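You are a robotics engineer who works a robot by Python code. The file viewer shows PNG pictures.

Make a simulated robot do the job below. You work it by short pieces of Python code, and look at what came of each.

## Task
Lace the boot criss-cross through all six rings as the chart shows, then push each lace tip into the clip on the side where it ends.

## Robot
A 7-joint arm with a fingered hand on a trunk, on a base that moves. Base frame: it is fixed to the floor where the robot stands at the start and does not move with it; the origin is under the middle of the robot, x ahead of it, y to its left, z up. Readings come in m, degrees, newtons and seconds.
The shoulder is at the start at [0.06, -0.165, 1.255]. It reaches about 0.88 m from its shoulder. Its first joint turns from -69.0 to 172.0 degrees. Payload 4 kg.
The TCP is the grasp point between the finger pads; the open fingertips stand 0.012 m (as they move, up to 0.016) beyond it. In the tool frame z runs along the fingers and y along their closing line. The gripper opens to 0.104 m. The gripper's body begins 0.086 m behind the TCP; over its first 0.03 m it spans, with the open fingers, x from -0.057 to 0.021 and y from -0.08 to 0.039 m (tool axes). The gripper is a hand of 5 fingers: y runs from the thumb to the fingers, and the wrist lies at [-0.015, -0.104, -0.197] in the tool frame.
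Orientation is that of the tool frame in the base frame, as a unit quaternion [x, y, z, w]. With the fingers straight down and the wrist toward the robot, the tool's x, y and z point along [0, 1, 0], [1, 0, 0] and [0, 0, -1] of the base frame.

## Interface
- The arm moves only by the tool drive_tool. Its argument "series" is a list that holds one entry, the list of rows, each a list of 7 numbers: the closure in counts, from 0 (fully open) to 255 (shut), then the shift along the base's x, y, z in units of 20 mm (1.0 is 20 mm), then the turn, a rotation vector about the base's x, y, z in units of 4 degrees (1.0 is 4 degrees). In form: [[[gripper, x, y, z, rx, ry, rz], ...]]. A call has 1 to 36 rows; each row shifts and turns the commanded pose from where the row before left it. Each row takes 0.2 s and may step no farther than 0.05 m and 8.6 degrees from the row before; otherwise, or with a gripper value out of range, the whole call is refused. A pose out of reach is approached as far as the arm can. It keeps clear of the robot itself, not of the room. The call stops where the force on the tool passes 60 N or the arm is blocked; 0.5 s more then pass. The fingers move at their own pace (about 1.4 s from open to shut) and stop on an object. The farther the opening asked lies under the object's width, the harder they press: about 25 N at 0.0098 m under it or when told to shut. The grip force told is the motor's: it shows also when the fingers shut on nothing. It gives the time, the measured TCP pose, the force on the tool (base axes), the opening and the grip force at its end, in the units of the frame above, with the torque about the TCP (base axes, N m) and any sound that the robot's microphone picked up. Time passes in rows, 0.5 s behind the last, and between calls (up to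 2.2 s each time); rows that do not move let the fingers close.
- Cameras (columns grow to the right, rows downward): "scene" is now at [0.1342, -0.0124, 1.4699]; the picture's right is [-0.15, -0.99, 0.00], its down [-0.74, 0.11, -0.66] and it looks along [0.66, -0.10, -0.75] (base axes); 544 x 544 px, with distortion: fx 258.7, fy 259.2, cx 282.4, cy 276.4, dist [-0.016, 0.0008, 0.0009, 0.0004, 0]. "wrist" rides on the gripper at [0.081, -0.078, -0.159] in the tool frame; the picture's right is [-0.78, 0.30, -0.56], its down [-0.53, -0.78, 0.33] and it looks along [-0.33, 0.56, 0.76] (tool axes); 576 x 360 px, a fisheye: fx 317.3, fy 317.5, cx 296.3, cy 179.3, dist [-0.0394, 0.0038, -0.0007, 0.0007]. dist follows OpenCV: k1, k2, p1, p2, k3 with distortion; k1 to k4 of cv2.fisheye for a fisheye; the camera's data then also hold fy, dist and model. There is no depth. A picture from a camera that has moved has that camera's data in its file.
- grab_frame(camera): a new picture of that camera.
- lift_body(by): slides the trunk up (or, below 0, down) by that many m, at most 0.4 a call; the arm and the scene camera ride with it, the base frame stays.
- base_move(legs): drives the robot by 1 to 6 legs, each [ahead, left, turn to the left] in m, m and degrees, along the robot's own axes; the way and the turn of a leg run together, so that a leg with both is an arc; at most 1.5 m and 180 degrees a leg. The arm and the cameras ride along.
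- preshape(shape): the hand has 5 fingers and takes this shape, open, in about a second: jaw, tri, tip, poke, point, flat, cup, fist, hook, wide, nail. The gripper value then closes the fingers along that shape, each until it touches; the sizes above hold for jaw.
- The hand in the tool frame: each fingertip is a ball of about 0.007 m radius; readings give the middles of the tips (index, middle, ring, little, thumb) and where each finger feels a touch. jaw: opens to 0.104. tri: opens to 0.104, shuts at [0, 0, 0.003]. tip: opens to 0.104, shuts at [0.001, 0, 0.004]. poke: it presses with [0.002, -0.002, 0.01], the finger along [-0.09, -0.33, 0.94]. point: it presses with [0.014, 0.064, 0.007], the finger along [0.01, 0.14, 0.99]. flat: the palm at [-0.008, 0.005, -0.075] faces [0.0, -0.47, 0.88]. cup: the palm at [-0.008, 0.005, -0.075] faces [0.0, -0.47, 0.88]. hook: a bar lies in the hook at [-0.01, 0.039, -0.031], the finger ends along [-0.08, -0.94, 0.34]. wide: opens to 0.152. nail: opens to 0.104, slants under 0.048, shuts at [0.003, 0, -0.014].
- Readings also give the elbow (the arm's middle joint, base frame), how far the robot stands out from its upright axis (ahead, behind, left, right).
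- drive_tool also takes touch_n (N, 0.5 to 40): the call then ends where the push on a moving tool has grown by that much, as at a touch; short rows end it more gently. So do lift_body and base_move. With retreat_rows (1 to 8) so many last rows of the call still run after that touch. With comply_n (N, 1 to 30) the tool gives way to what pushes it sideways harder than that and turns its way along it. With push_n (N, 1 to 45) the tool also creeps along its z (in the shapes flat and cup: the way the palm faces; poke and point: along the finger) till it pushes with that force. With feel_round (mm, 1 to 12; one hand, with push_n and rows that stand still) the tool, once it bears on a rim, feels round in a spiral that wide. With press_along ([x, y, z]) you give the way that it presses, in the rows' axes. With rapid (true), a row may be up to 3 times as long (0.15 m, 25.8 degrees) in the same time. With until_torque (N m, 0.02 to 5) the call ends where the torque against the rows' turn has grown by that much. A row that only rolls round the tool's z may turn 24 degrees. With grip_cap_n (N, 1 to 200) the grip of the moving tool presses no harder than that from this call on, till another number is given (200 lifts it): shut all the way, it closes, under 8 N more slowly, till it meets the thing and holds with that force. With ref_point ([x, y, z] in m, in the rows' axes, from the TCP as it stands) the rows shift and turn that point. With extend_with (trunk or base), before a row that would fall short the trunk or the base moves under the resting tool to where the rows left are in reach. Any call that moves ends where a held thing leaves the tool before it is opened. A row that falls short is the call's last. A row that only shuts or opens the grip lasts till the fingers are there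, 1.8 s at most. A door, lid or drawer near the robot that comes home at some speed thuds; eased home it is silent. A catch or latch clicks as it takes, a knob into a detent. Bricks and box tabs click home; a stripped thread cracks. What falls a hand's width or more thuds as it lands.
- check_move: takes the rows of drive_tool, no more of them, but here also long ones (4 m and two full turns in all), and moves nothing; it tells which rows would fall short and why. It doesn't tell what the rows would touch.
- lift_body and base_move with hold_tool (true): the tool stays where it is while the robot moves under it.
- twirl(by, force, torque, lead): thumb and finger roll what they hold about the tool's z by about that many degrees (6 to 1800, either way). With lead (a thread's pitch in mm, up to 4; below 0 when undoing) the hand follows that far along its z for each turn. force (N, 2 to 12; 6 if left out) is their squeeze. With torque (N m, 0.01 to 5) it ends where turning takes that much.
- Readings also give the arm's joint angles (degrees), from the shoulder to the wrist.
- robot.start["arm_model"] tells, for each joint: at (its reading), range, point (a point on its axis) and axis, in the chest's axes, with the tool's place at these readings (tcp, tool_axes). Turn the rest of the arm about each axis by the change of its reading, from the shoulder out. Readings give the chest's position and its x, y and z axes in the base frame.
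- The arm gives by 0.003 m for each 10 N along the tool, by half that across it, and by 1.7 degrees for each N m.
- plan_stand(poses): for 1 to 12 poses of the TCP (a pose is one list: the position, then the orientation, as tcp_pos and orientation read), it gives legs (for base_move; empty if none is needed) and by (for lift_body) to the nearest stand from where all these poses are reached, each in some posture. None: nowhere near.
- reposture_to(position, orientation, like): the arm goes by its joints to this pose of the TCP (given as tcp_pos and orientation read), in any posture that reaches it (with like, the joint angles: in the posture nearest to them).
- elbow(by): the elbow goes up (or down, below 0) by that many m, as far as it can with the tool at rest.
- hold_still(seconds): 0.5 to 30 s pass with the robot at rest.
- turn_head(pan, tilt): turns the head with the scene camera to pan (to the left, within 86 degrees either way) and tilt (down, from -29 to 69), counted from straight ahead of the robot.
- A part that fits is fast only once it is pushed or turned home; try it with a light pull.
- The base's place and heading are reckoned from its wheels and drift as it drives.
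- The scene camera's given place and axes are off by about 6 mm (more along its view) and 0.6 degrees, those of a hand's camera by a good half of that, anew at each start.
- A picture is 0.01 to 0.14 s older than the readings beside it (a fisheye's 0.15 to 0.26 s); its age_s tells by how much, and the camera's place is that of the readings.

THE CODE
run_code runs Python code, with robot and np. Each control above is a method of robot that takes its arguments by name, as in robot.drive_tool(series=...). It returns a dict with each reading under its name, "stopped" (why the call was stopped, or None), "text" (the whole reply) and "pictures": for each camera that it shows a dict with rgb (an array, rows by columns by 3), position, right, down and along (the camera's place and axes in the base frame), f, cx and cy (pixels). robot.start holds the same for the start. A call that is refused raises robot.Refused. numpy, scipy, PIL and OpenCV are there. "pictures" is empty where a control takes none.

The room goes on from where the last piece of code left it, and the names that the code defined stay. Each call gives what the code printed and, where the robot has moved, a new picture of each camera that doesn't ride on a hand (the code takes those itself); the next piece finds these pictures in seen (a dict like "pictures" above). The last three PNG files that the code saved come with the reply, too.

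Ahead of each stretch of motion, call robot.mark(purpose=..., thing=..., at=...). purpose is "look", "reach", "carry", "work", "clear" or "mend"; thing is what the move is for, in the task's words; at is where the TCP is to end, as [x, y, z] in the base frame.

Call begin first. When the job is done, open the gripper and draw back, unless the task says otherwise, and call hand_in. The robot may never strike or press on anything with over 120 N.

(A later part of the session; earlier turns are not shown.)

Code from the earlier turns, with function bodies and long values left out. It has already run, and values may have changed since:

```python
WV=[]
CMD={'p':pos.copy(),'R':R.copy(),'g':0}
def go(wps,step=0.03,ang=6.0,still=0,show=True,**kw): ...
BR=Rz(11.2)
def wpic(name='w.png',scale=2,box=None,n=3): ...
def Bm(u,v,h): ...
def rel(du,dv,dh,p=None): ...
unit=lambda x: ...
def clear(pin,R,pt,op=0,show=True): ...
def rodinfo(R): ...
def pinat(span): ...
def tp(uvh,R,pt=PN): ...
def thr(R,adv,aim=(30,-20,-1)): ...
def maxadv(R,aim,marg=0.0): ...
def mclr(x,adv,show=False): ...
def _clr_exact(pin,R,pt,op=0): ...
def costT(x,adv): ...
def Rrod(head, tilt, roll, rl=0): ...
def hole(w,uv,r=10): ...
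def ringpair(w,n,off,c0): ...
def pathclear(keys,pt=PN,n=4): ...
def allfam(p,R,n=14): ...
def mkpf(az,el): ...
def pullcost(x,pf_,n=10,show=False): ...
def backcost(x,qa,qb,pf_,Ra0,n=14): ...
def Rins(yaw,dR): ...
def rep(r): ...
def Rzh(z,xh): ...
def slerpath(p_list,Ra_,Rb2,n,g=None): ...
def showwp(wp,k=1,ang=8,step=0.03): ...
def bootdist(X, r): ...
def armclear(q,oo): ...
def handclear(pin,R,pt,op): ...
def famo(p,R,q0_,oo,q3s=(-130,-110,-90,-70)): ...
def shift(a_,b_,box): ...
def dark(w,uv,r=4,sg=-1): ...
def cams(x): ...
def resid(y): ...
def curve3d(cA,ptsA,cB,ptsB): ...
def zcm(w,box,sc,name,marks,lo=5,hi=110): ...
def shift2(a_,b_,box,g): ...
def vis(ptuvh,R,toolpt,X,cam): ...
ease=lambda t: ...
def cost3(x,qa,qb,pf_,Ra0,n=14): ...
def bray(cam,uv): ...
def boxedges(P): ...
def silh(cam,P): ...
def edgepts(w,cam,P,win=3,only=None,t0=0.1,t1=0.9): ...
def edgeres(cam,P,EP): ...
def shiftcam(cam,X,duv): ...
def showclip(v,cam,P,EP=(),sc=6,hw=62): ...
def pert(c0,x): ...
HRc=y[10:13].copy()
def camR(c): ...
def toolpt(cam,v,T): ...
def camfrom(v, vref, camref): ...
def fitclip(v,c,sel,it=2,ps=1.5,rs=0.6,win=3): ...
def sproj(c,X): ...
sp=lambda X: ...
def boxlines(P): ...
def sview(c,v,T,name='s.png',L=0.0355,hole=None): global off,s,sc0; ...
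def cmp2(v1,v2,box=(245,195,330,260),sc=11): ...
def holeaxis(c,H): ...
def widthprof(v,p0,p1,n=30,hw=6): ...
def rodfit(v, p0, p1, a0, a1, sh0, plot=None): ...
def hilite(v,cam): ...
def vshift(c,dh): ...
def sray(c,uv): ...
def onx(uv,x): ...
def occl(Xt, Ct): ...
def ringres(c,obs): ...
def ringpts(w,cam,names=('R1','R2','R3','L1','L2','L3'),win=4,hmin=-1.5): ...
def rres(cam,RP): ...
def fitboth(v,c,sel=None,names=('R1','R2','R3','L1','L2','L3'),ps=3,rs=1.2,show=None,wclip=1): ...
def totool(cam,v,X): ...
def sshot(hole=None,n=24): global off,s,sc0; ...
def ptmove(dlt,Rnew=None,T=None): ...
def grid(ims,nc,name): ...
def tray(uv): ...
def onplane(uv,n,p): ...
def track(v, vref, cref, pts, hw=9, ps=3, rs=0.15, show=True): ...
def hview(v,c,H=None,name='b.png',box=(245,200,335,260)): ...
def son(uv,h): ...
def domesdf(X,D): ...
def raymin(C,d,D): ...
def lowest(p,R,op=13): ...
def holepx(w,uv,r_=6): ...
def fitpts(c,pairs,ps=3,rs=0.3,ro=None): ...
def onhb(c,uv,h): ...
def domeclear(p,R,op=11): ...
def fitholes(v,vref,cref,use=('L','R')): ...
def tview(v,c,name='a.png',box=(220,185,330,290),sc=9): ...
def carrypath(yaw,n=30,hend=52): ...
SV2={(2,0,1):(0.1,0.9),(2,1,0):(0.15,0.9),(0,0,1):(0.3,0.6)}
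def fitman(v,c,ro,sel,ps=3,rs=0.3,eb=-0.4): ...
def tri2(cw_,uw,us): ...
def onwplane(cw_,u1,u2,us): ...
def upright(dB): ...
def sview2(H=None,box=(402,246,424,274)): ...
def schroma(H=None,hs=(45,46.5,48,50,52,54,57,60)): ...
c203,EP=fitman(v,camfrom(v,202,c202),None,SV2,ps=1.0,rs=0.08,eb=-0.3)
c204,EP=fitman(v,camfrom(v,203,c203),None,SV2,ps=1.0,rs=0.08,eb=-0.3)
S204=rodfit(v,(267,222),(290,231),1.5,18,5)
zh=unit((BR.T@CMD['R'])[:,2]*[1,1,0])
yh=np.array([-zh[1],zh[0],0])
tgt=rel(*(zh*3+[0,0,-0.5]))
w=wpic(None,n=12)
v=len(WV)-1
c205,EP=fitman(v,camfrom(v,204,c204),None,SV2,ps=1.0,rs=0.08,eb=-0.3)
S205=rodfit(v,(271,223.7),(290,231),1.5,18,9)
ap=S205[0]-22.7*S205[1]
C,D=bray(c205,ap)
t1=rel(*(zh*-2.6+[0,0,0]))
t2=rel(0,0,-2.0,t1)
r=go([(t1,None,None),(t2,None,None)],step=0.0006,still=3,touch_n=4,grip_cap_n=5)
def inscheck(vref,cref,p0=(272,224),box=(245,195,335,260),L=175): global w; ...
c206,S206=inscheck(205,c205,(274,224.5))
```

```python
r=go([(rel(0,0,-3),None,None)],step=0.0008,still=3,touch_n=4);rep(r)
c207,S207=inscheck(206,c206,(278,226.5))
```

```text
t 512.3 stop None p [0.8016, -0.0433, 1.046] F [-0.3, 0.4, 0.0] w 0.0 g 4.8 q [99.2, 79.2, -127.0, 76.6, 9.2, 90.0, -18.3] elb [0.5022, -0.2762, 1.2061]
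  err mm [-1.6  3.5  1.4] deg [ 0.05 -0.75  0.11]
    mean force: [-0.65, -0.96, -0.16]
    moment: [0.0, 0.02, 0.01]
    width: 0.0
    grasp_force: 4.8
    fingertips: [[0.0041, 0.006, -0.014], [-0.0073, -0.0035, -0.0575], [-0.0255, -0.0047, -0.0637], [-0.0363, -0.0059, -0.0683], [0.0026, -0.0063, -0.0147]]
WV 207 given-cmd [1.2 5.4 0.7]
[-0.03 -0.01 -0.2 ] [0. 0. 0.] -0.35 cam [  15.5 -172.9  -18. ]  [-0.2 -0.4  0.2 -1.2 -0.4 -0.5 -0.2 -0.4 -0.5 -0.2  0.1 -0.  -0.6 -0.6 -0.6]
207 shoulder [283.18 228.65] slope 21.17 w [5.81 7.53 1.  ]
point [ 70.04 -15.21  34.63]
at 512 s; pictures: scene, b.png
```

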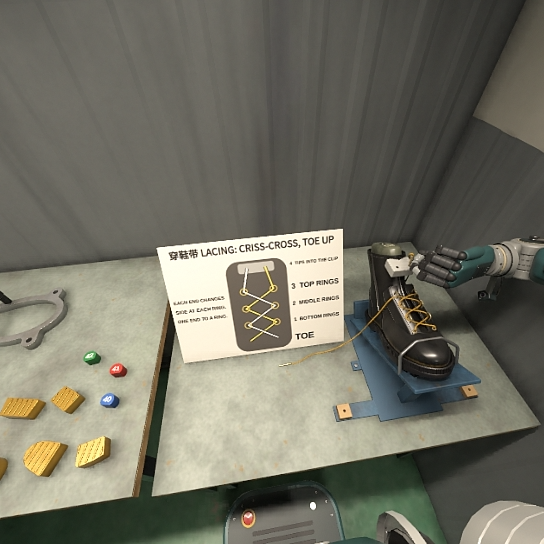

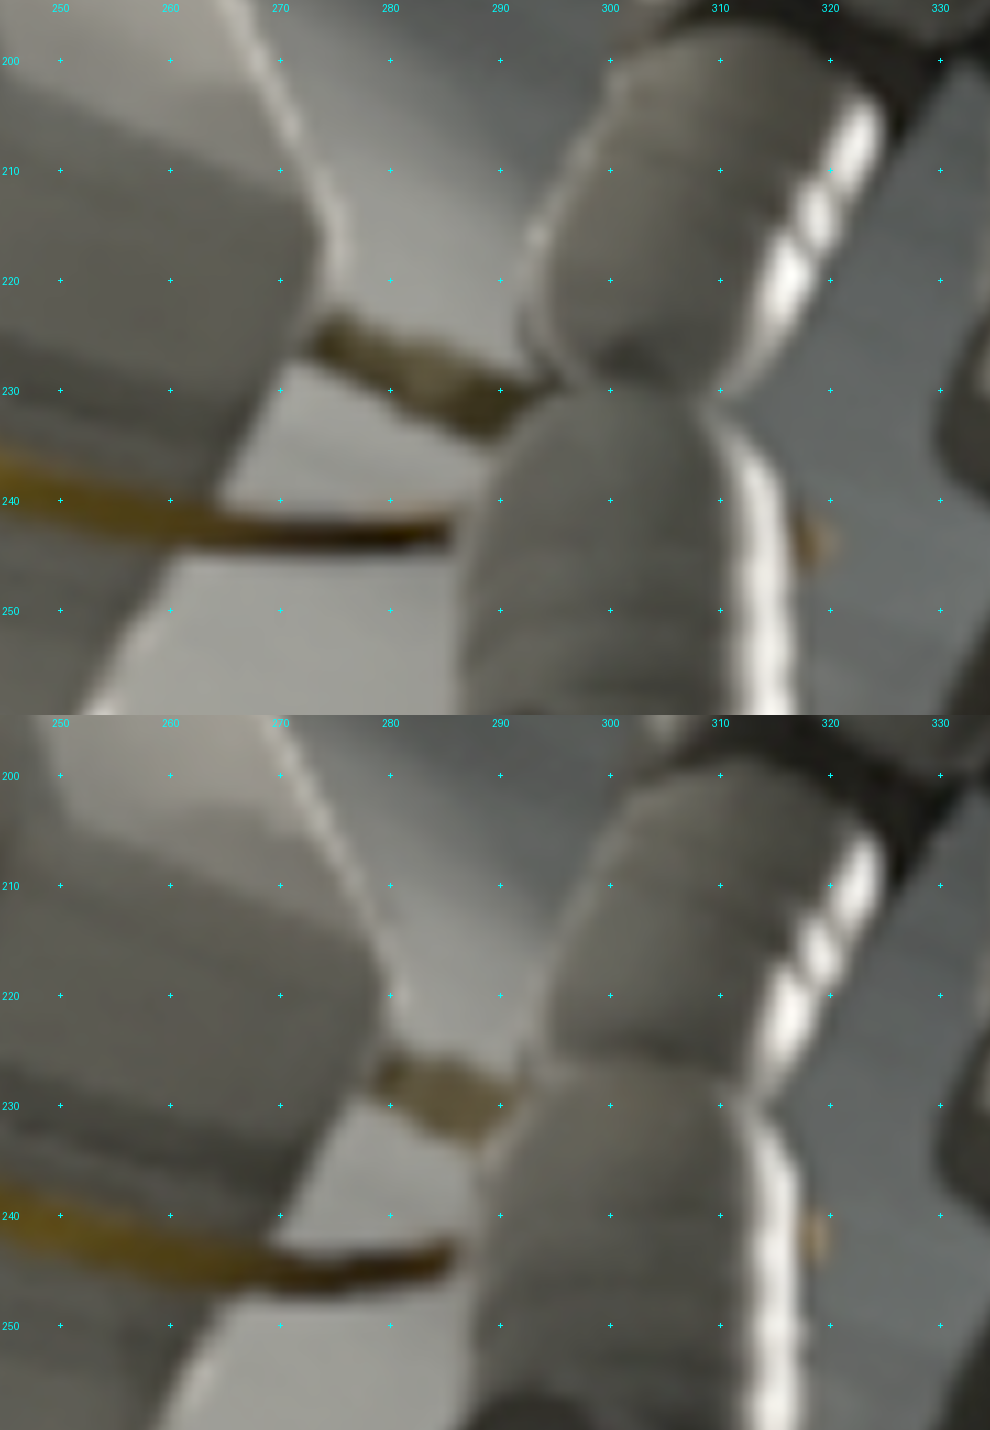

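```python
t1=rel(*(zh*-0.5+[0,0,0.5]));t2=rel(*(zh*6+[0,0,5]))
robot.mark(purpose='reach',thing='right lace tip standing in the clip, with the pads',at=t2.tolist())
r=go([(t1,None,226)],still=1)
r=go([(t2,None,None)],step=0.002,still=3,touch_n=3);rep(r)
w=wpic(None,n=12);v=len(WV)-1
c208,EP=fitman(v,camfrom(v,207,c207),None,SV2,ps=1.0,rs=0.08,eb=-0.3)
hview(v,c208,box=(245,185,335,260))
sshot(n=24);sview2()
for h in (55,62,68): print(h,np.round(totool(c208,v,Bm(HRc[0],HRc[1],h))*1000,1))
```

```text
t 513.6 stop None p [0.8028, -0.0434, 1.0452] F [-0.6, -0.3, 0.6] w 0.0123 g 0.0 q [99.2, 79.3, -126.9, 76.7, 9.1, 90.1, -18.2] elb [0.5022, -0.2762, 1.2061]
  err mm [-0.2  3.9  0.1] deg [ 0.05 -0.75  0.11]
t 515.2 stop None p [0.8047, -0.0384, 1.0497] F [-0.1, 0.2, 0.1] w 0.0124 g 0.1 q [99.6, 79.1, -126.4, 77.1, 9.1, 89.3, -17.5] elb [0.5051, -0.2742, 1.2083]
  err mm [-1.6  3.3  0.1] deg [ 0.05 -0.75  0.11]
    mean force: [-0.17, 0.05, 0.29]
    moment: [-0.02, -0.01, -0.01]
    width: 0.0124
    grasp_force: 0.1
    fingertips: [[0.0027, 0.0143, -0.0129], [-0.0085, -0.004, -0.0483], [-0.0242, -0.0061, -0.0552], [-0.0369, -0.0084, -0.062], [0.0032, -0.0142, -0.0147]]
WV 208 given-cmd [0.4 3.9 0.3]
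[-0.22 -0.01  0.36] [0.   0.01 0.  ] -0.31 cam [  19.3 -168.5  -12.6]  [-1.2 -0.6  2.7 -0.1 -0.2 -0.4 -0.5 -0.5 -0.1 -0.2  0.  -0.1 -0.4 -0.4 -0.6]
off [-0.3502 -0.4571]
55 [ 12.2  -3.1 -15.1]
62 [  5.3  -2.3 -15.7]
68 [ -0.6  -1.5 -16.2]
at 515 s; pictures: scene, b.png, s.png
```

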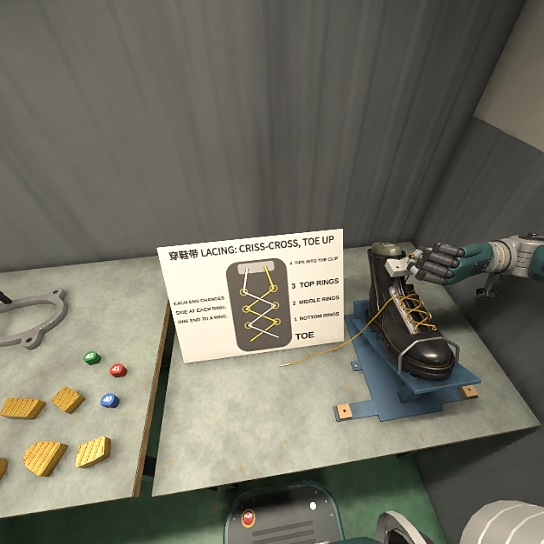

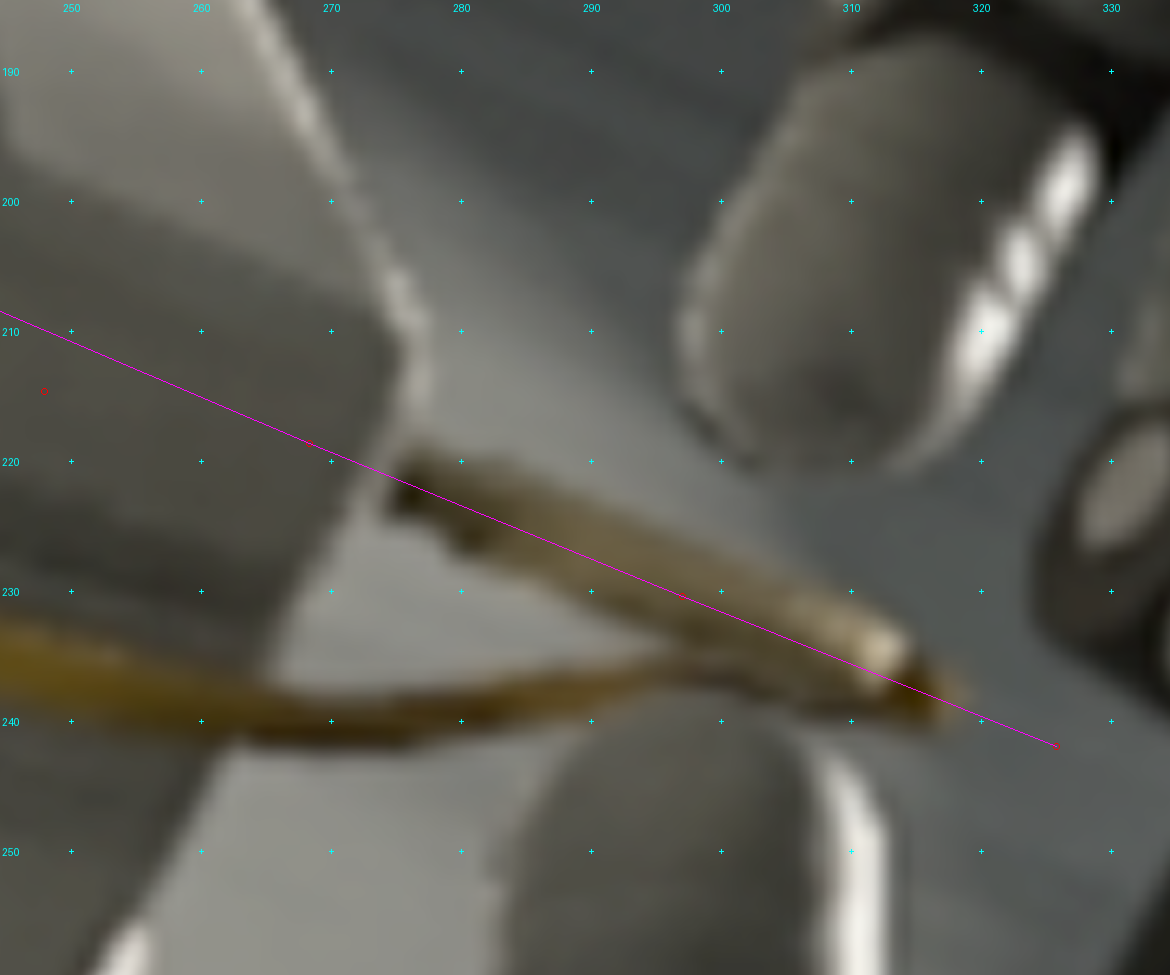

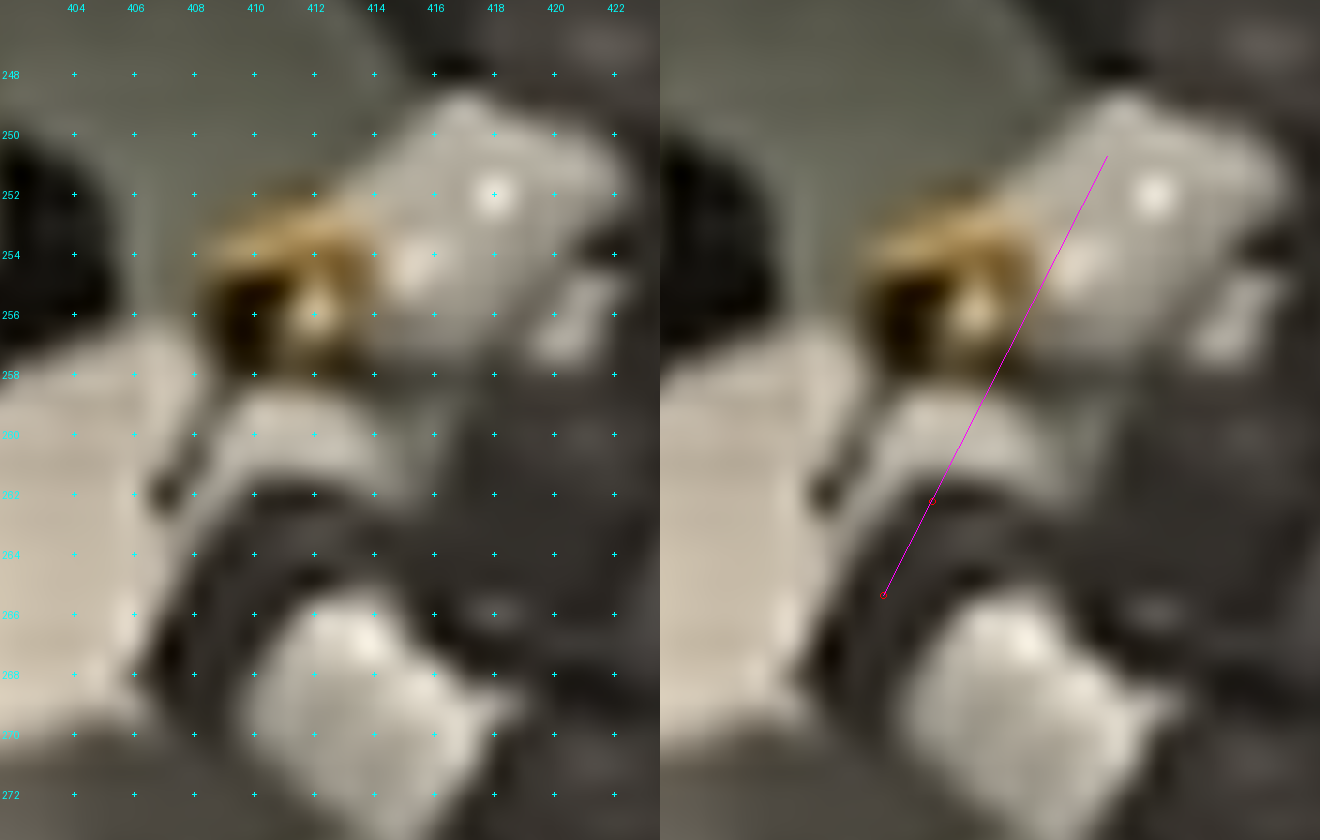

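```python
X,L_,e_=tri2(c208,(312.3,235.6),(412.0,255.9));print(X,L_,e_)
Xp=np.array([HRc[0],HRc[1],38.5]);Xp=Xp+(X-Xp)*(63.5-38.5)/(X[2]-38.5);print('rod at pad height',np.round(totool(c208,208,Bm(*Xp))*1000,1))
t1=rel(*(zh*0.7))
r=go([(t1,None,236)],still=1)
r=go([(None,None,255)],still=3,grip_cap_n=6);rep(r)
w=wpic(None,n=12);v=len(WV)-1
c209,EP=fitman(v,camfrom(v,208,c208),None,SV2,ps=1.0,rs=0.08,eb=-0.3)
hview(v,c209,box=(245,185,335,260))
sshot(n=24);sview2()
```

```text
[ 71.0029 -10.2124  71.8843] 186.72778231972705 1.174876325650543
rod at pad height [  3.8  -0.7 -13.6]
t 516.3 stop None p [0.8062, -0.0386, 1.0498] F [-0.2, 0.0, 0.2] w 0.009 g 0.0 q [99.5, 78.9, -126.4, 77.1, 9.2, 89.2, -17.4] elb [0.5062, -0.2716, 1.2058]
  err mm [-0.4  2.5  0.2] deg [ 0.05 -0.75  0.11]
t 517.8 stop None p [0.8062, -0.0387, 1.0499] F [0.1, -0.5, -0.4] w 0.0002 g 5.6 q [99.5, 78.9, -126.4, 77.1, 9.2, 89.2, -17.4] elb [0.5062, -0.2716, 1.2058]
  err mm [-0.4  2.4  0.3] deg [ 0.05 -0.75  0.11]
    mean force: [0.04, 0.01, 0.28]
    moment: [-0.02, 0.04, -0.01]
    width: 0.0002
    grasp_force: 5.6
    fingertips: [[0.0039, 0.0055, -0.014], [-0.0077, -0.0039, -0.0554], [-0.025, -0.0068, -0.0625], [-0.0361, -0.0082, -0.0681], [0.0029, -0.0084, -0.0151]]
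    touch: [[0.0031, 0.0008, -0.0121], -, -, -, [0.0027, -0.0029, -0.0129]]
WV 209 given-cmd [0.9 3.2 2. ]
[ 0.31 -0.03  0.12] [ 0.    0.01 -0.  ] -0.23 cam [  20.  -168.   -12.5]  [-0.3 -0.5  0.3 -0.3 -0.3 -0.1 -0.2 -0.4 -0.3 -0.1 -0.1 -0.1 -0.1 -0.2 -0.8]
off [-0.3585 -0.4742]
at 518 s; pictures: scene, b.png, s.png
```

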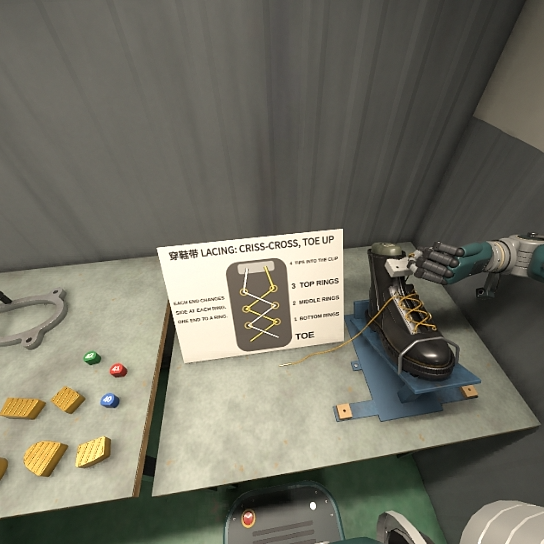

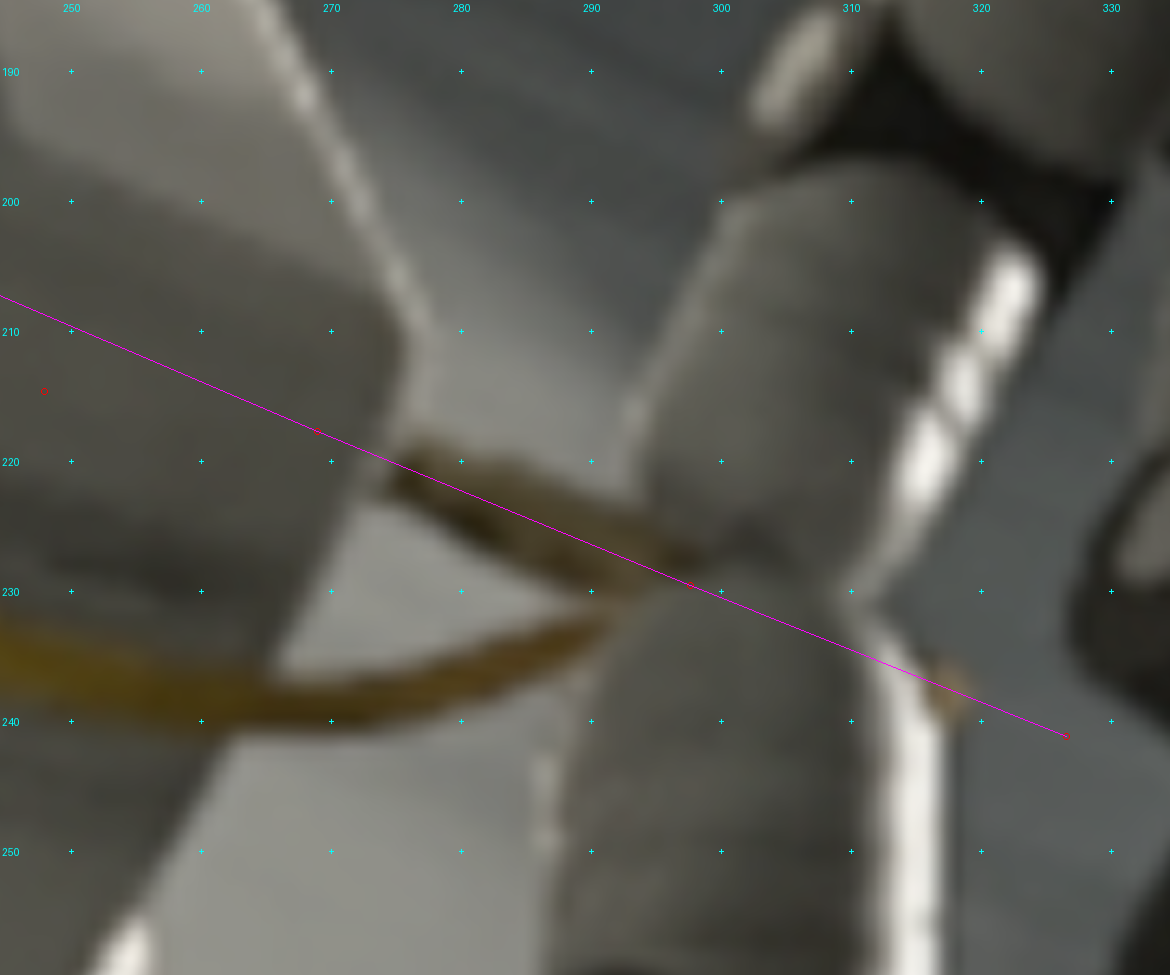

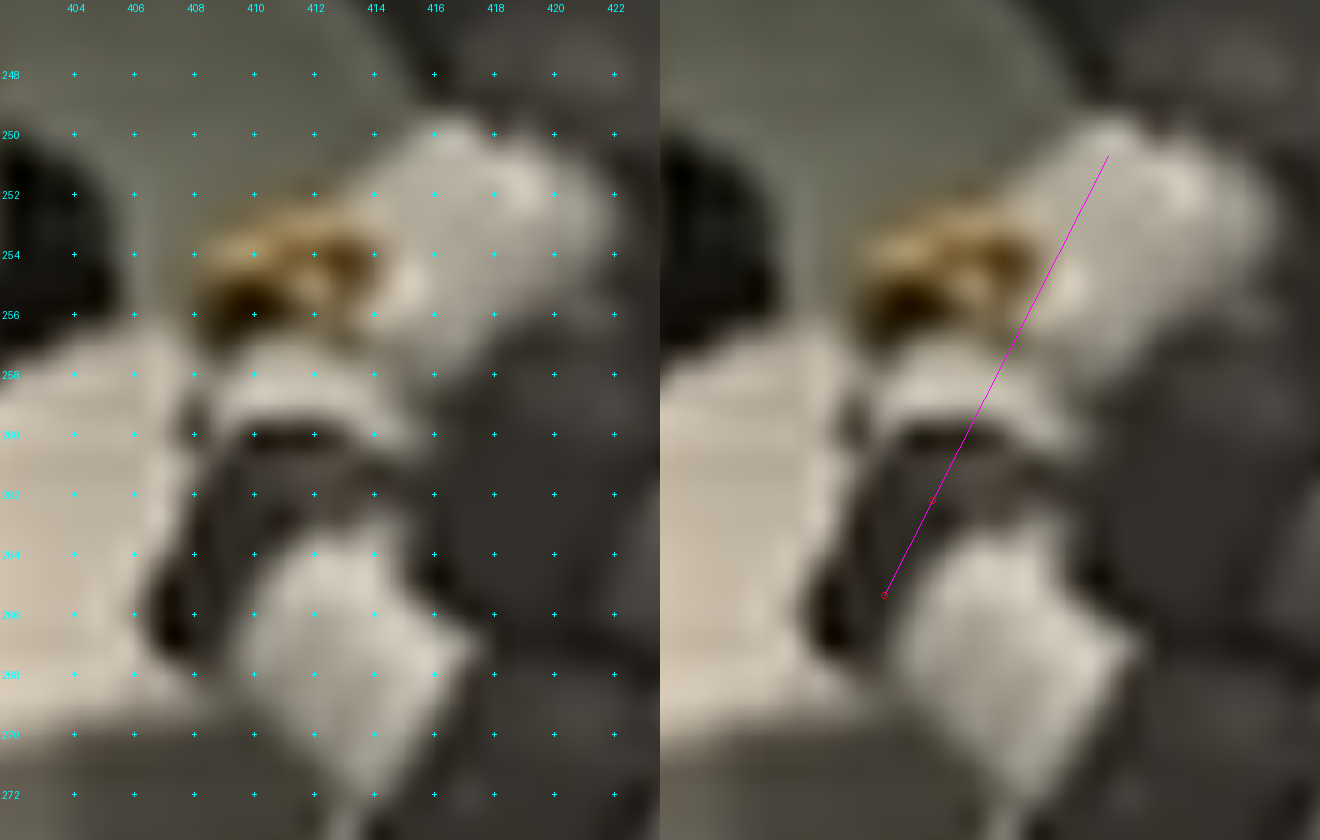

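```python
t1=rel(*(zh*-3.2+[0,0,-1.5]));t2=rel(0,0,-6,t1)
robot.mark(purpose='work',thing='push right lace tip home in the clip',at=t2.tolist())
r=go([(t1,None,None),(t2,None,None)],step=0.001,still=3,touch_n=7);rep(r)
w=wpic(None,n=12);v=len(WV)-1
c210,EP=fitman(v,camfrom(v,209,c209),None,SV2,ps=1.0,rs=0.08,eb=-0.3)
hview(v,c210,box=(245,195,335,265))
sshot(n=24);sview2()
```

```text
t 520.6 stop None p [0.8035, -0.042, 1.0438] F [0.2, 0.5, 3.8] w 0.0001 g 5.7 q [98.2, 78.7, -126.4, 76.2, 9.5, 89.9, -18.7] elb [0.5085, -0.2709, 1.2058]
  err mm [-1.5  1.8  1.7] deg [ 0.19 -0.67  0.1 ]
    mean force: [-0.1, 0.28, 5.23]
    moment: [-0.05, 0.03, 0.04]
    width: 0.0001
    grasp_force: 5.7
    fingertips: [[0.0039, 0.0055, -0.014], [-0.0081, -0.0018, -0.0577], [-0.0255, -0.0036, -0.0651], [-0.0374, -0.006, -0.0704], [0.0016, -0.0079, -0.016]]
    touch: [[0.0017, 0.0008, -0.0104], -, -, -, [0.0039, -0.0029, -0.0104]]
WV 210 given-cmd [1.6 3.5 2.6]
[-0.03 -0.16  0.48] [ 0.  0. -0.] -0.33 cam [  17.8 -170.3  -19.9]  [-0.5  2.3 -0.4 -0.6 -0.3 -0.4 -0.5 -0.2 -0.3 -0.4 -0.3 -0.3 -0.2 -0.6 -0.4]
off [-0.3915 -0.5198]
at 521 s; pictures: scene, b.png, s.png
```

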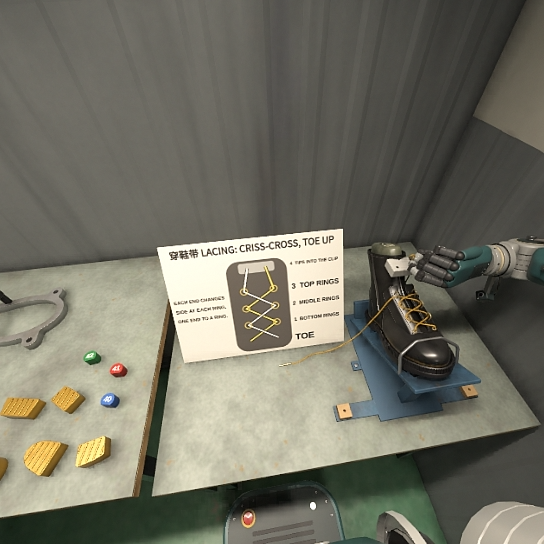

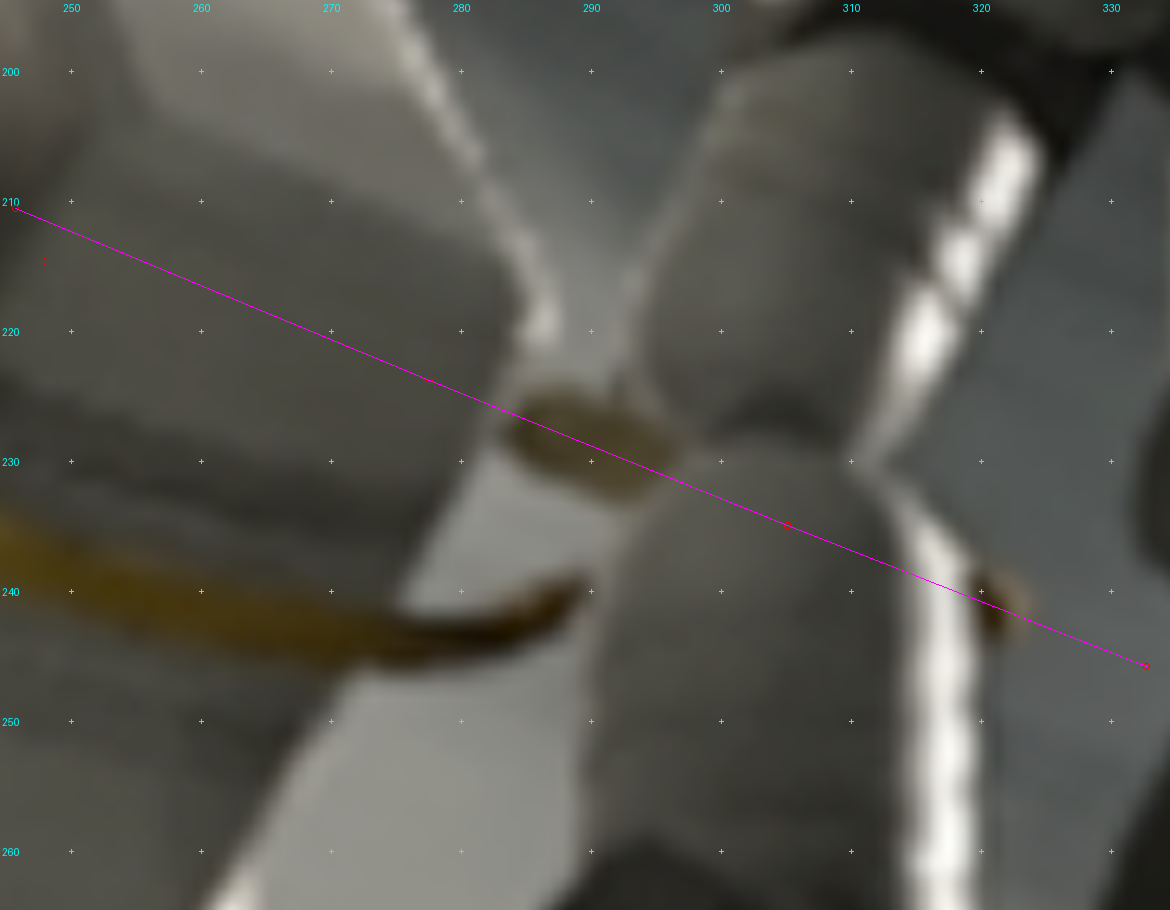

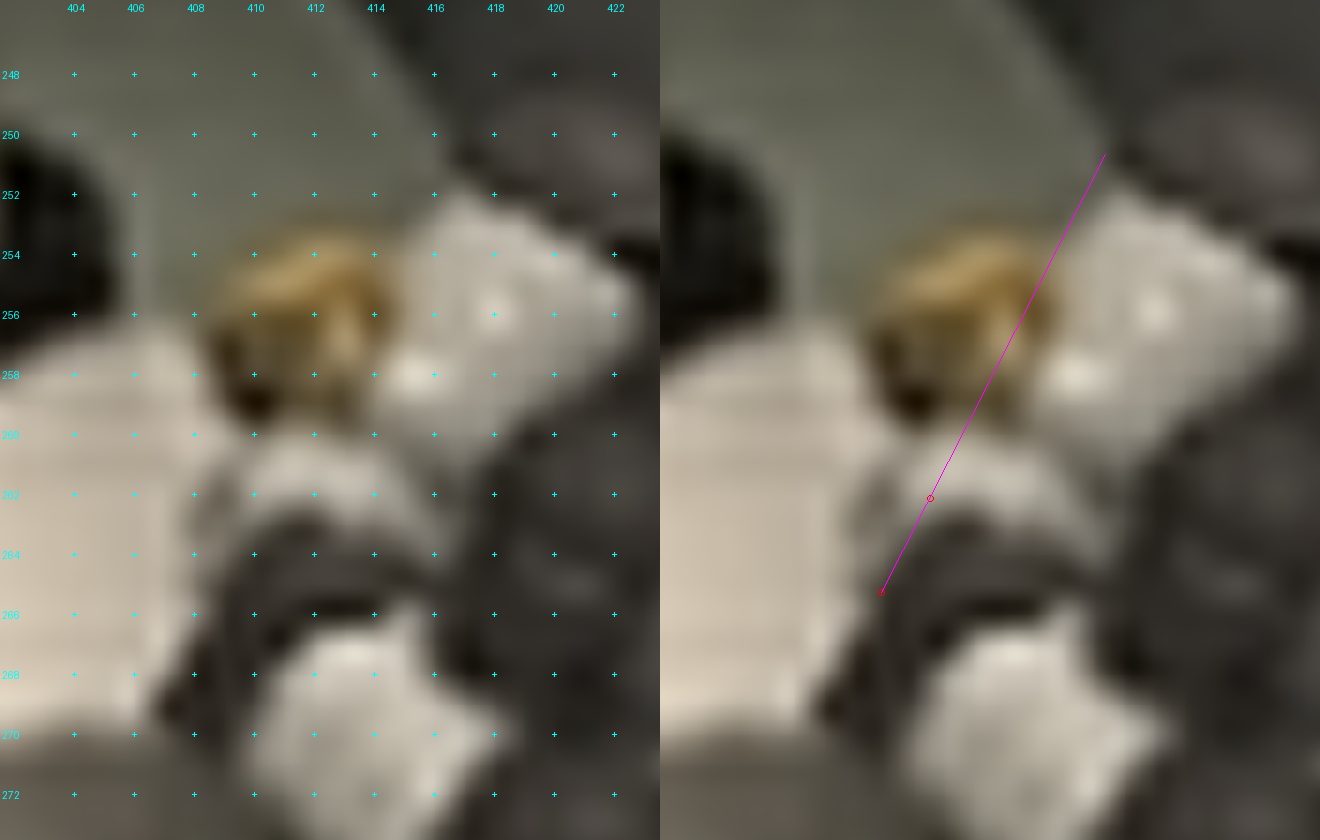

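```python
t1=rel(*(zh*3.0+[0,0,3.0]))
robot.mark(purpose='work',thing='firmer grip to push right lace tip home',at=t1.tolist())
r=go([(rel(0,0,1.5),None,238),(None,None,238),(t1,None,238)],step=0.002,still=2);rep(r)
w=wpic(None,n=12);v=len(WV)-1
c211,EP=fitman(v,camfrom(v,210,c210),None,SV2,ps=1.0,rs=0.08,eb=-0.3)
hview(v,c211,box=(245,195,335,265))
sshot(n=24);sview2()
for h in (55,62,68): print(h,np.round(totool(c211,v,Bm(HRc[0],HRc[1],h))*1000,1))
```

```text
t 521.9 stop None p [0.8052, -0.0397, 1.0461] F [-0.2, 0.3, -0.5] w 0.0083 g 0.0 q [98.4, 78.6, -126.1, 76.7, 9.4, 89.4, -18.2] elb [0.5095, -0.2739, 1.2082]
  err mm [-1.3  1.5  1. ] deg [ 0.07 -0.65  0.  ]
    mean force: [-0.14, 0.02, 0.13]
    moment: [0.01, -0.03, 0.01]
    width: 0.0083
    grasp_force: 0.0
    fingertips: [[0.0026, 0.0109, -0.0144], [-0.0081, -0.0038, -0.0466], [-0.0242, -0.0068, -0.055], [-0.0359, -0.0085, -0.0617], [0.0025, -0.0118, -0.0152]]
WV 211 given-cmd [2.  3.9 0.7]
[-0.19  0.14 -0.96] [0. 0. 0.] -0.37 cam [  19.2 -168.   -17.5]  [-0.4 -0.2 -0.4 -0.2 -0.5 -0.5 -0.5 -0.2 -0.4 -0.2 -0.3 -0.6 -0.4]
off [-0.3517 -0.4499]
55 [  7.5  -2.5 -16. ]
62 [  0.6  -1.6 -16.6]
68 [ -5.4  -0.9 -17.1]
at 522 s; pictures: scene, b.png, s.png
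```

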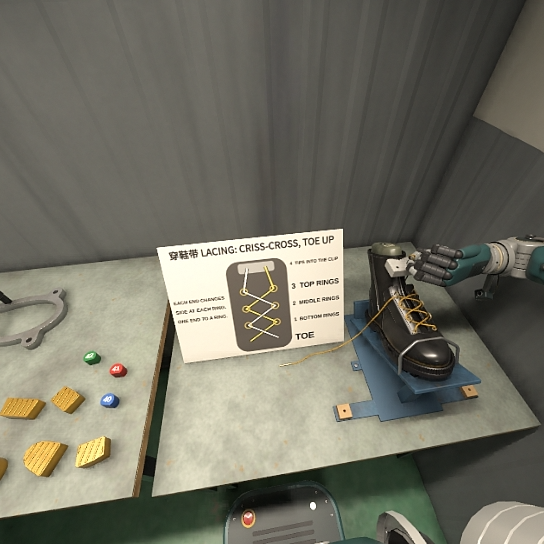

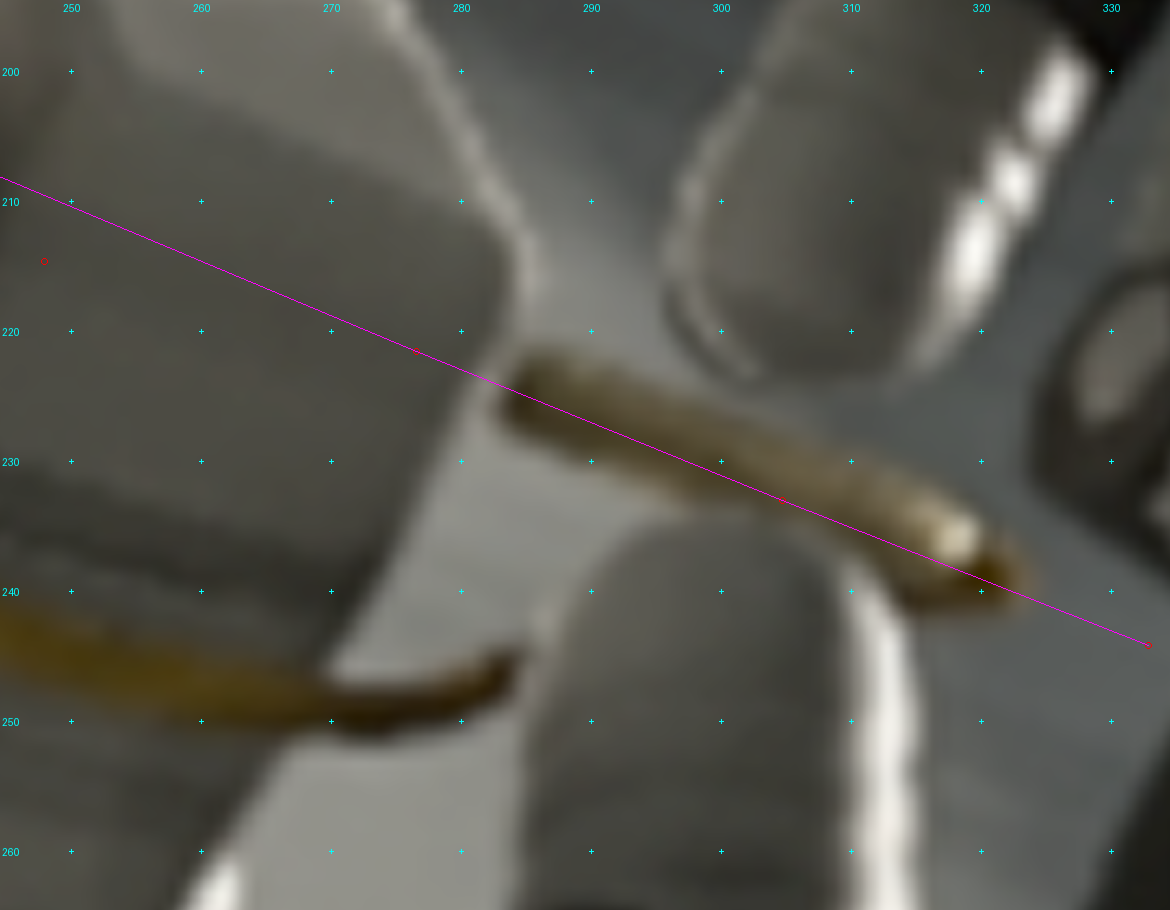

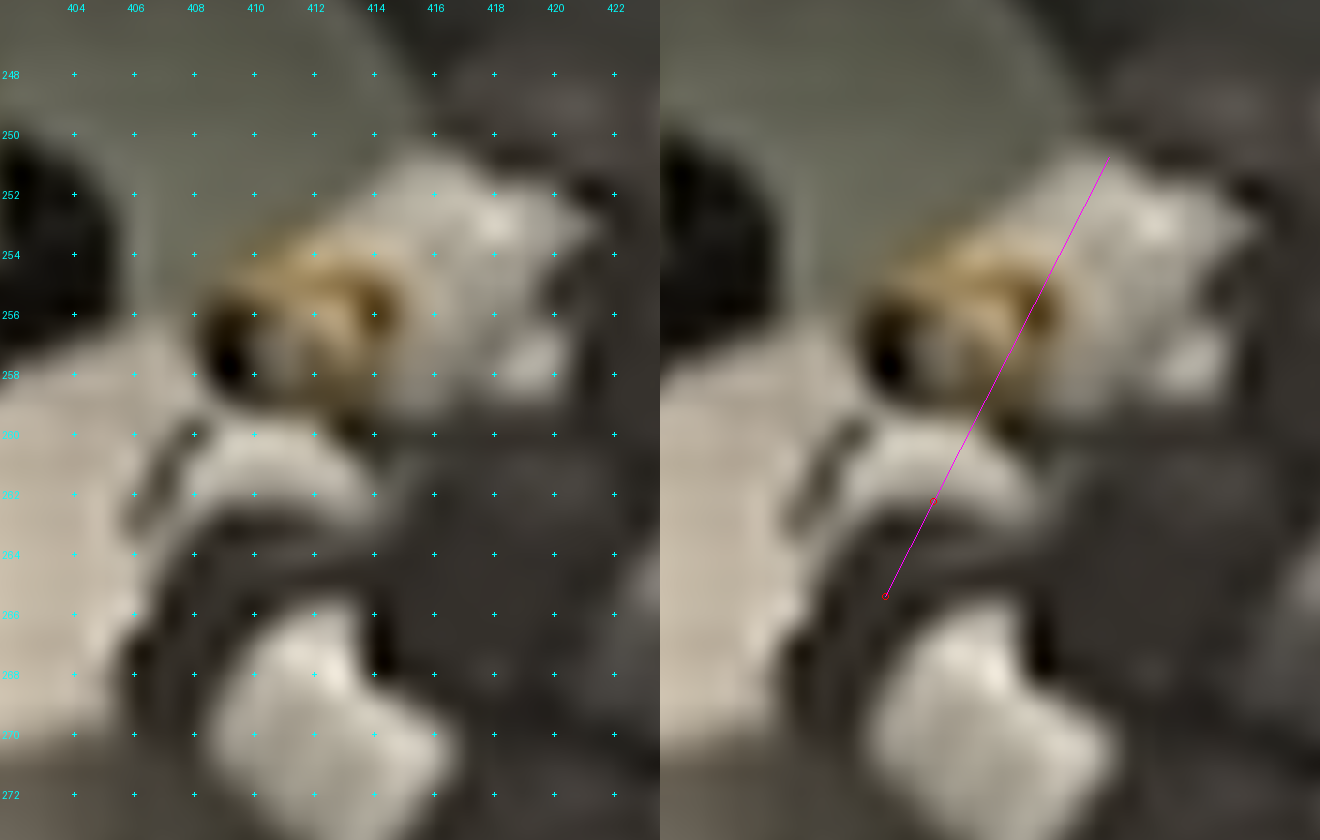

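```python
r=go([(None,None,255)],still=1,grip_cap_n=14);rep(r)
tc=np.array([r['touch'][0],r['touch'][4]],float);print(tc.mean(0))
if -0.0175<tc.mean(0)[2]<-0.011:
    t2=rel(*(zh*-0.5+[0,0,-7]))
    robot.mark(purpose='work',thing='push right lace tip home in the clip',at=t2.tolist())
    r=go([(t2,None,None)],step=0.001,still=3,touch_n=12);rep(r)
w=wpic(None,n=12);v=len(WV)-1
c212,EP=fitman(v,camfrom(v,211,c211),None,SV2,ps=1.0,rs=0.08,eb=-0.3)
hview(v,c212,box=(245,195,335,265))
sshot(n=24);sview2()
```

```text
t 523.2 stop None p [0.8049, -0.0398, 1.0462] F [-1.0, 0.6, 0.8] w 0.0001 g 13.8 q [98.4, 78.6, -126.1, 76.7, 9.4, 89.4, -18.2] elb [0.5095, -0.2739, 1.2082]
  err mm [-1.6  1.4  1.1] deg [ 0.19 -0.67  0.1 ]
    mean force: [0.02, -0.09, 0.15]
    moment: [-0.01, -0.03, 0.0]
    width: 0.0001
    grasp_force: 13.8
    fingertips: [[0.0047, 0.0058, -0.0135], [-0.0072, -0.0033, -0.0543], [-0.0253, -0.0067, -0.0623], [-0.0354, -0.0074, -0.0671], [0.0022, -0.0087, -0.0159]]
    touch: [[0.0039, 0.0021, -0.0136], -, -, -, [0.0032, -0.002, -0.0141]]
[ 0.0036  0.     -0.0138]
t 525.6 stop None p [0.8049, -0.0393, 1.0417] F [-1.4, -3.1, 7.7] w 0.0001 g 13.5 q [97.6, 78.2, -126.1, 76.1, 9.7, 89.7, -19.0] elb [0.5106, -0.2725, 1.2049]
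  err mm [-1.4  2.4  3.6] deg [ 0.27 -0.81  0.1 ]
    mean force: [-1.66, -2.62, 7.43]
    moment: [-0.08, 0.03, -0.01]
    width: 0.0001
    grasp_force: 13.5
    fingertips: [[0.0038, 0.0045, -0.0137], [-0.0086, -0.0018, -0.0593], [-0.0249, -0.0051, -0.0642], [-0.0375, -0.0054, -0.0701], [0.0017, -0.0071, -0.0163]]
    touch: [[0.0029, 0.0013, -0.0123], -, -, -, [0.0026, -0.0019, -0.0121]]
WV 212 given-cmd [0.2 3.1 5.4]
[-0.26 -0.02 -1.32] [0. 0. 0.] -0.58 cam [  19.2 -168.2  -26.5]  [ 1.1 -1.1  1.4 -2.7 -0.7 -0.7 -0.4 -0.3 -0.5 -1.9 -0.1 -0.4 -0.4 -1.2 -2.7]
off [-0.304  -0.4874]
at 526 s; pictures: scene, b.png, s.png
```

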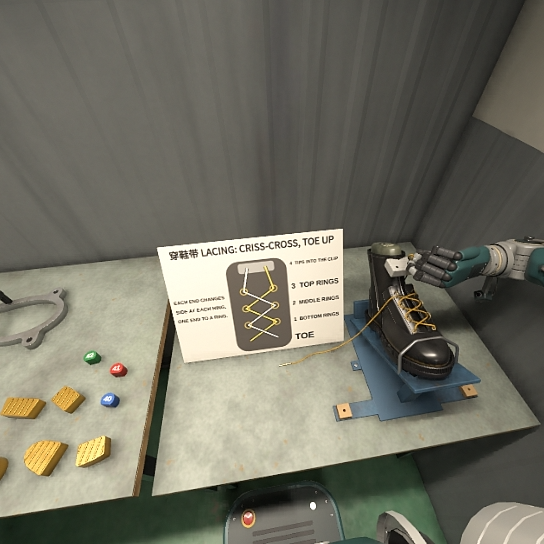

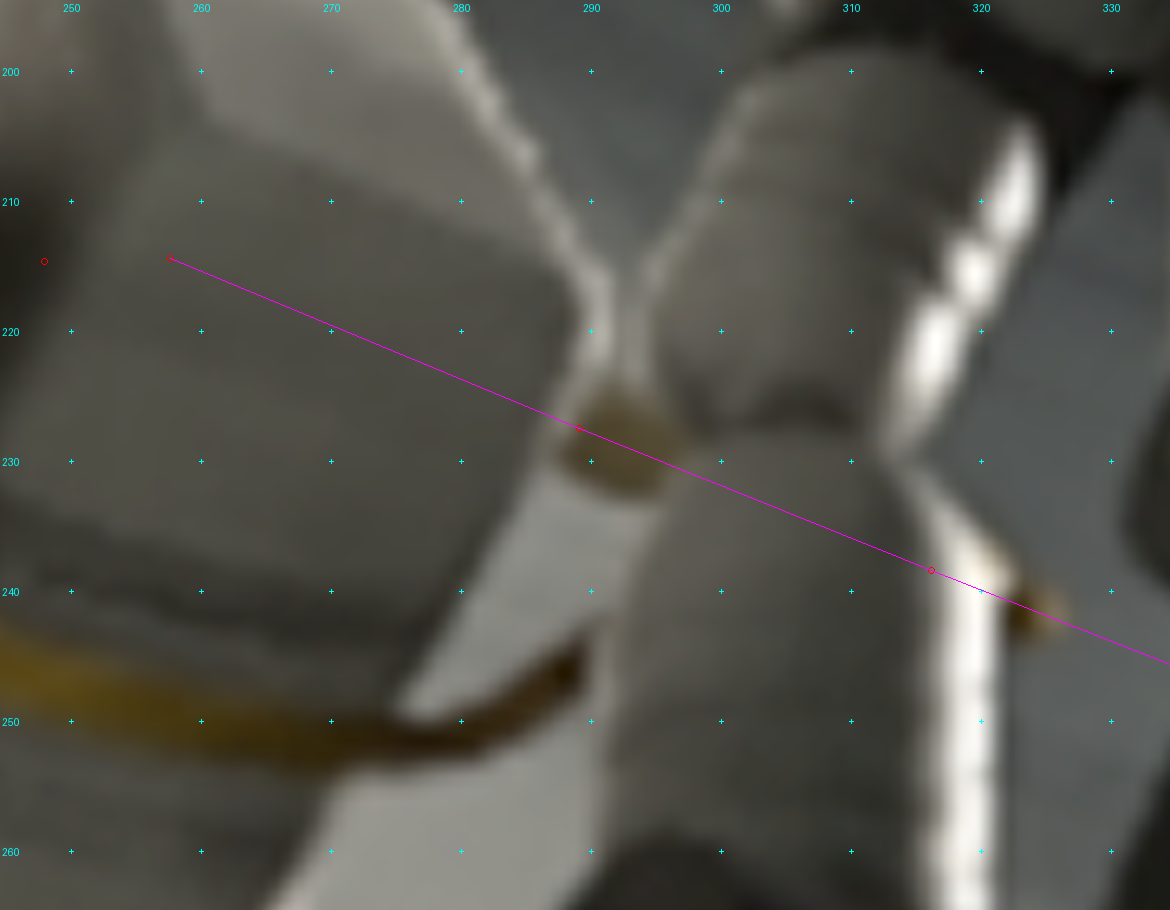

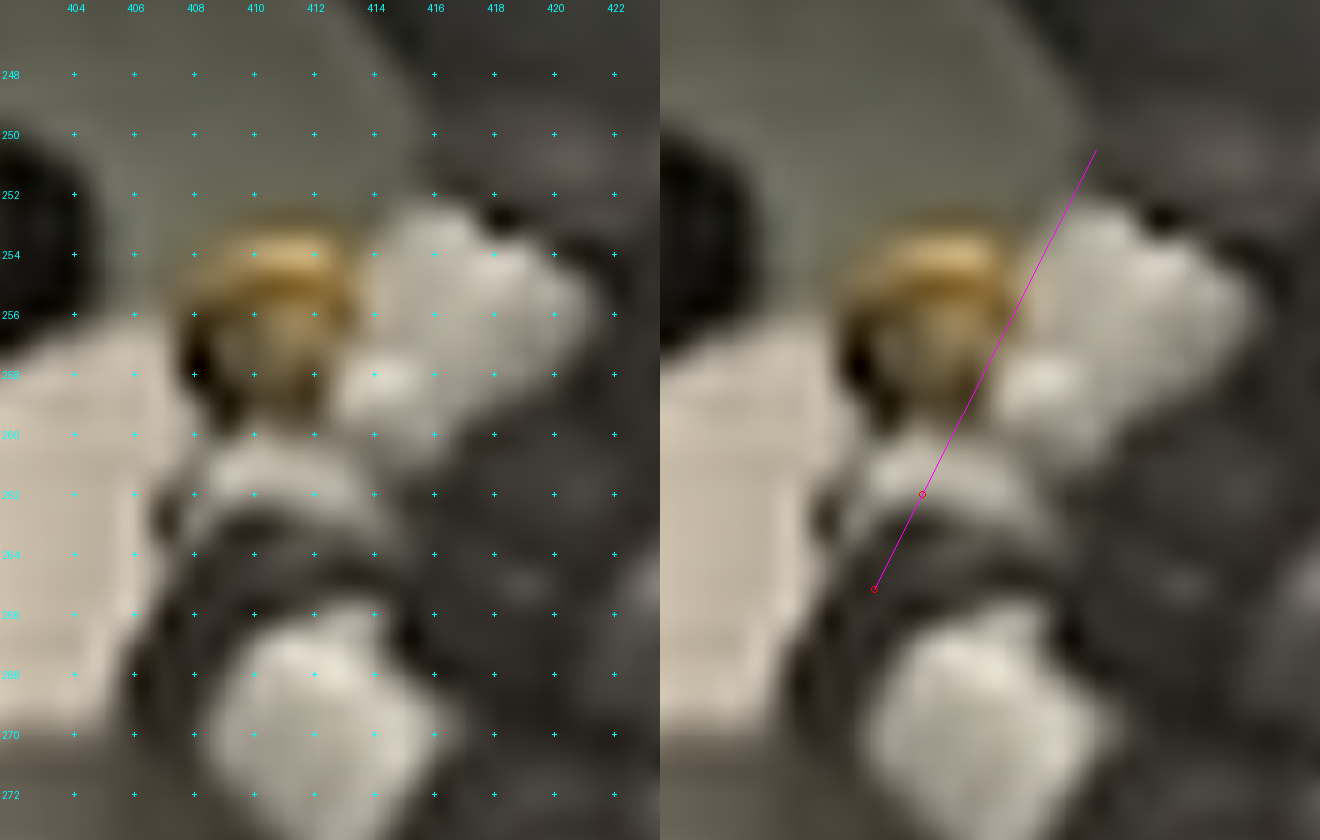

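```python
t1=rel(*(zh*-2.0+[0,0,-0.3]));t2=rel(0,0,-2.2,t1)
r=go([(t1,None,None),(t2,None,None)],step=0.001,still=2,touch_n=9);rep(r)
w=wpic(None,n=12);v=len(WV)-1
cmp2(212,v,(255,195,335,265))
sshot(n=24);sview2()
```

```text
t 527.4 stop None p [0.805, -0.0398, 1.0387] F [-1.2, 0.8, 3.8] w 0.0001 g 13.8 q [97.0, 78.1, -126.2, 75.7, 9.9, 90.1, -19.5] elb [0.5075, -0.2704, 1.2034]
  err mm [-0.2  3.6  3.1] deg [ 0.35 -0.78  0.16]
    mean force: [-1.15, 0.39, 4.19]
    moment: [-0.05, 0.07, -0.02]
    width: 0.0001
    grasp_force: 13.8
    fingertips: [[0.0038, 0.0045, -0.0137], [-0.0086, -0.0018, -0.0593], [-0.0249, -0.0051, -0.0642], [-0.0375, -0.0054, -0.0701], [0.0017, -0.0071, -0.0163]]
    touch: [[0.0034, 0.0016, -0.0113], -, -, -, [0.003, -0.0021, -0.0115]]
    heard: snap
WV 213 given-cmd [1.2 3.9 4.2]
off [-0.3566 -0.5056]
at 527 s; pictures: scene, b.png, s.png
```

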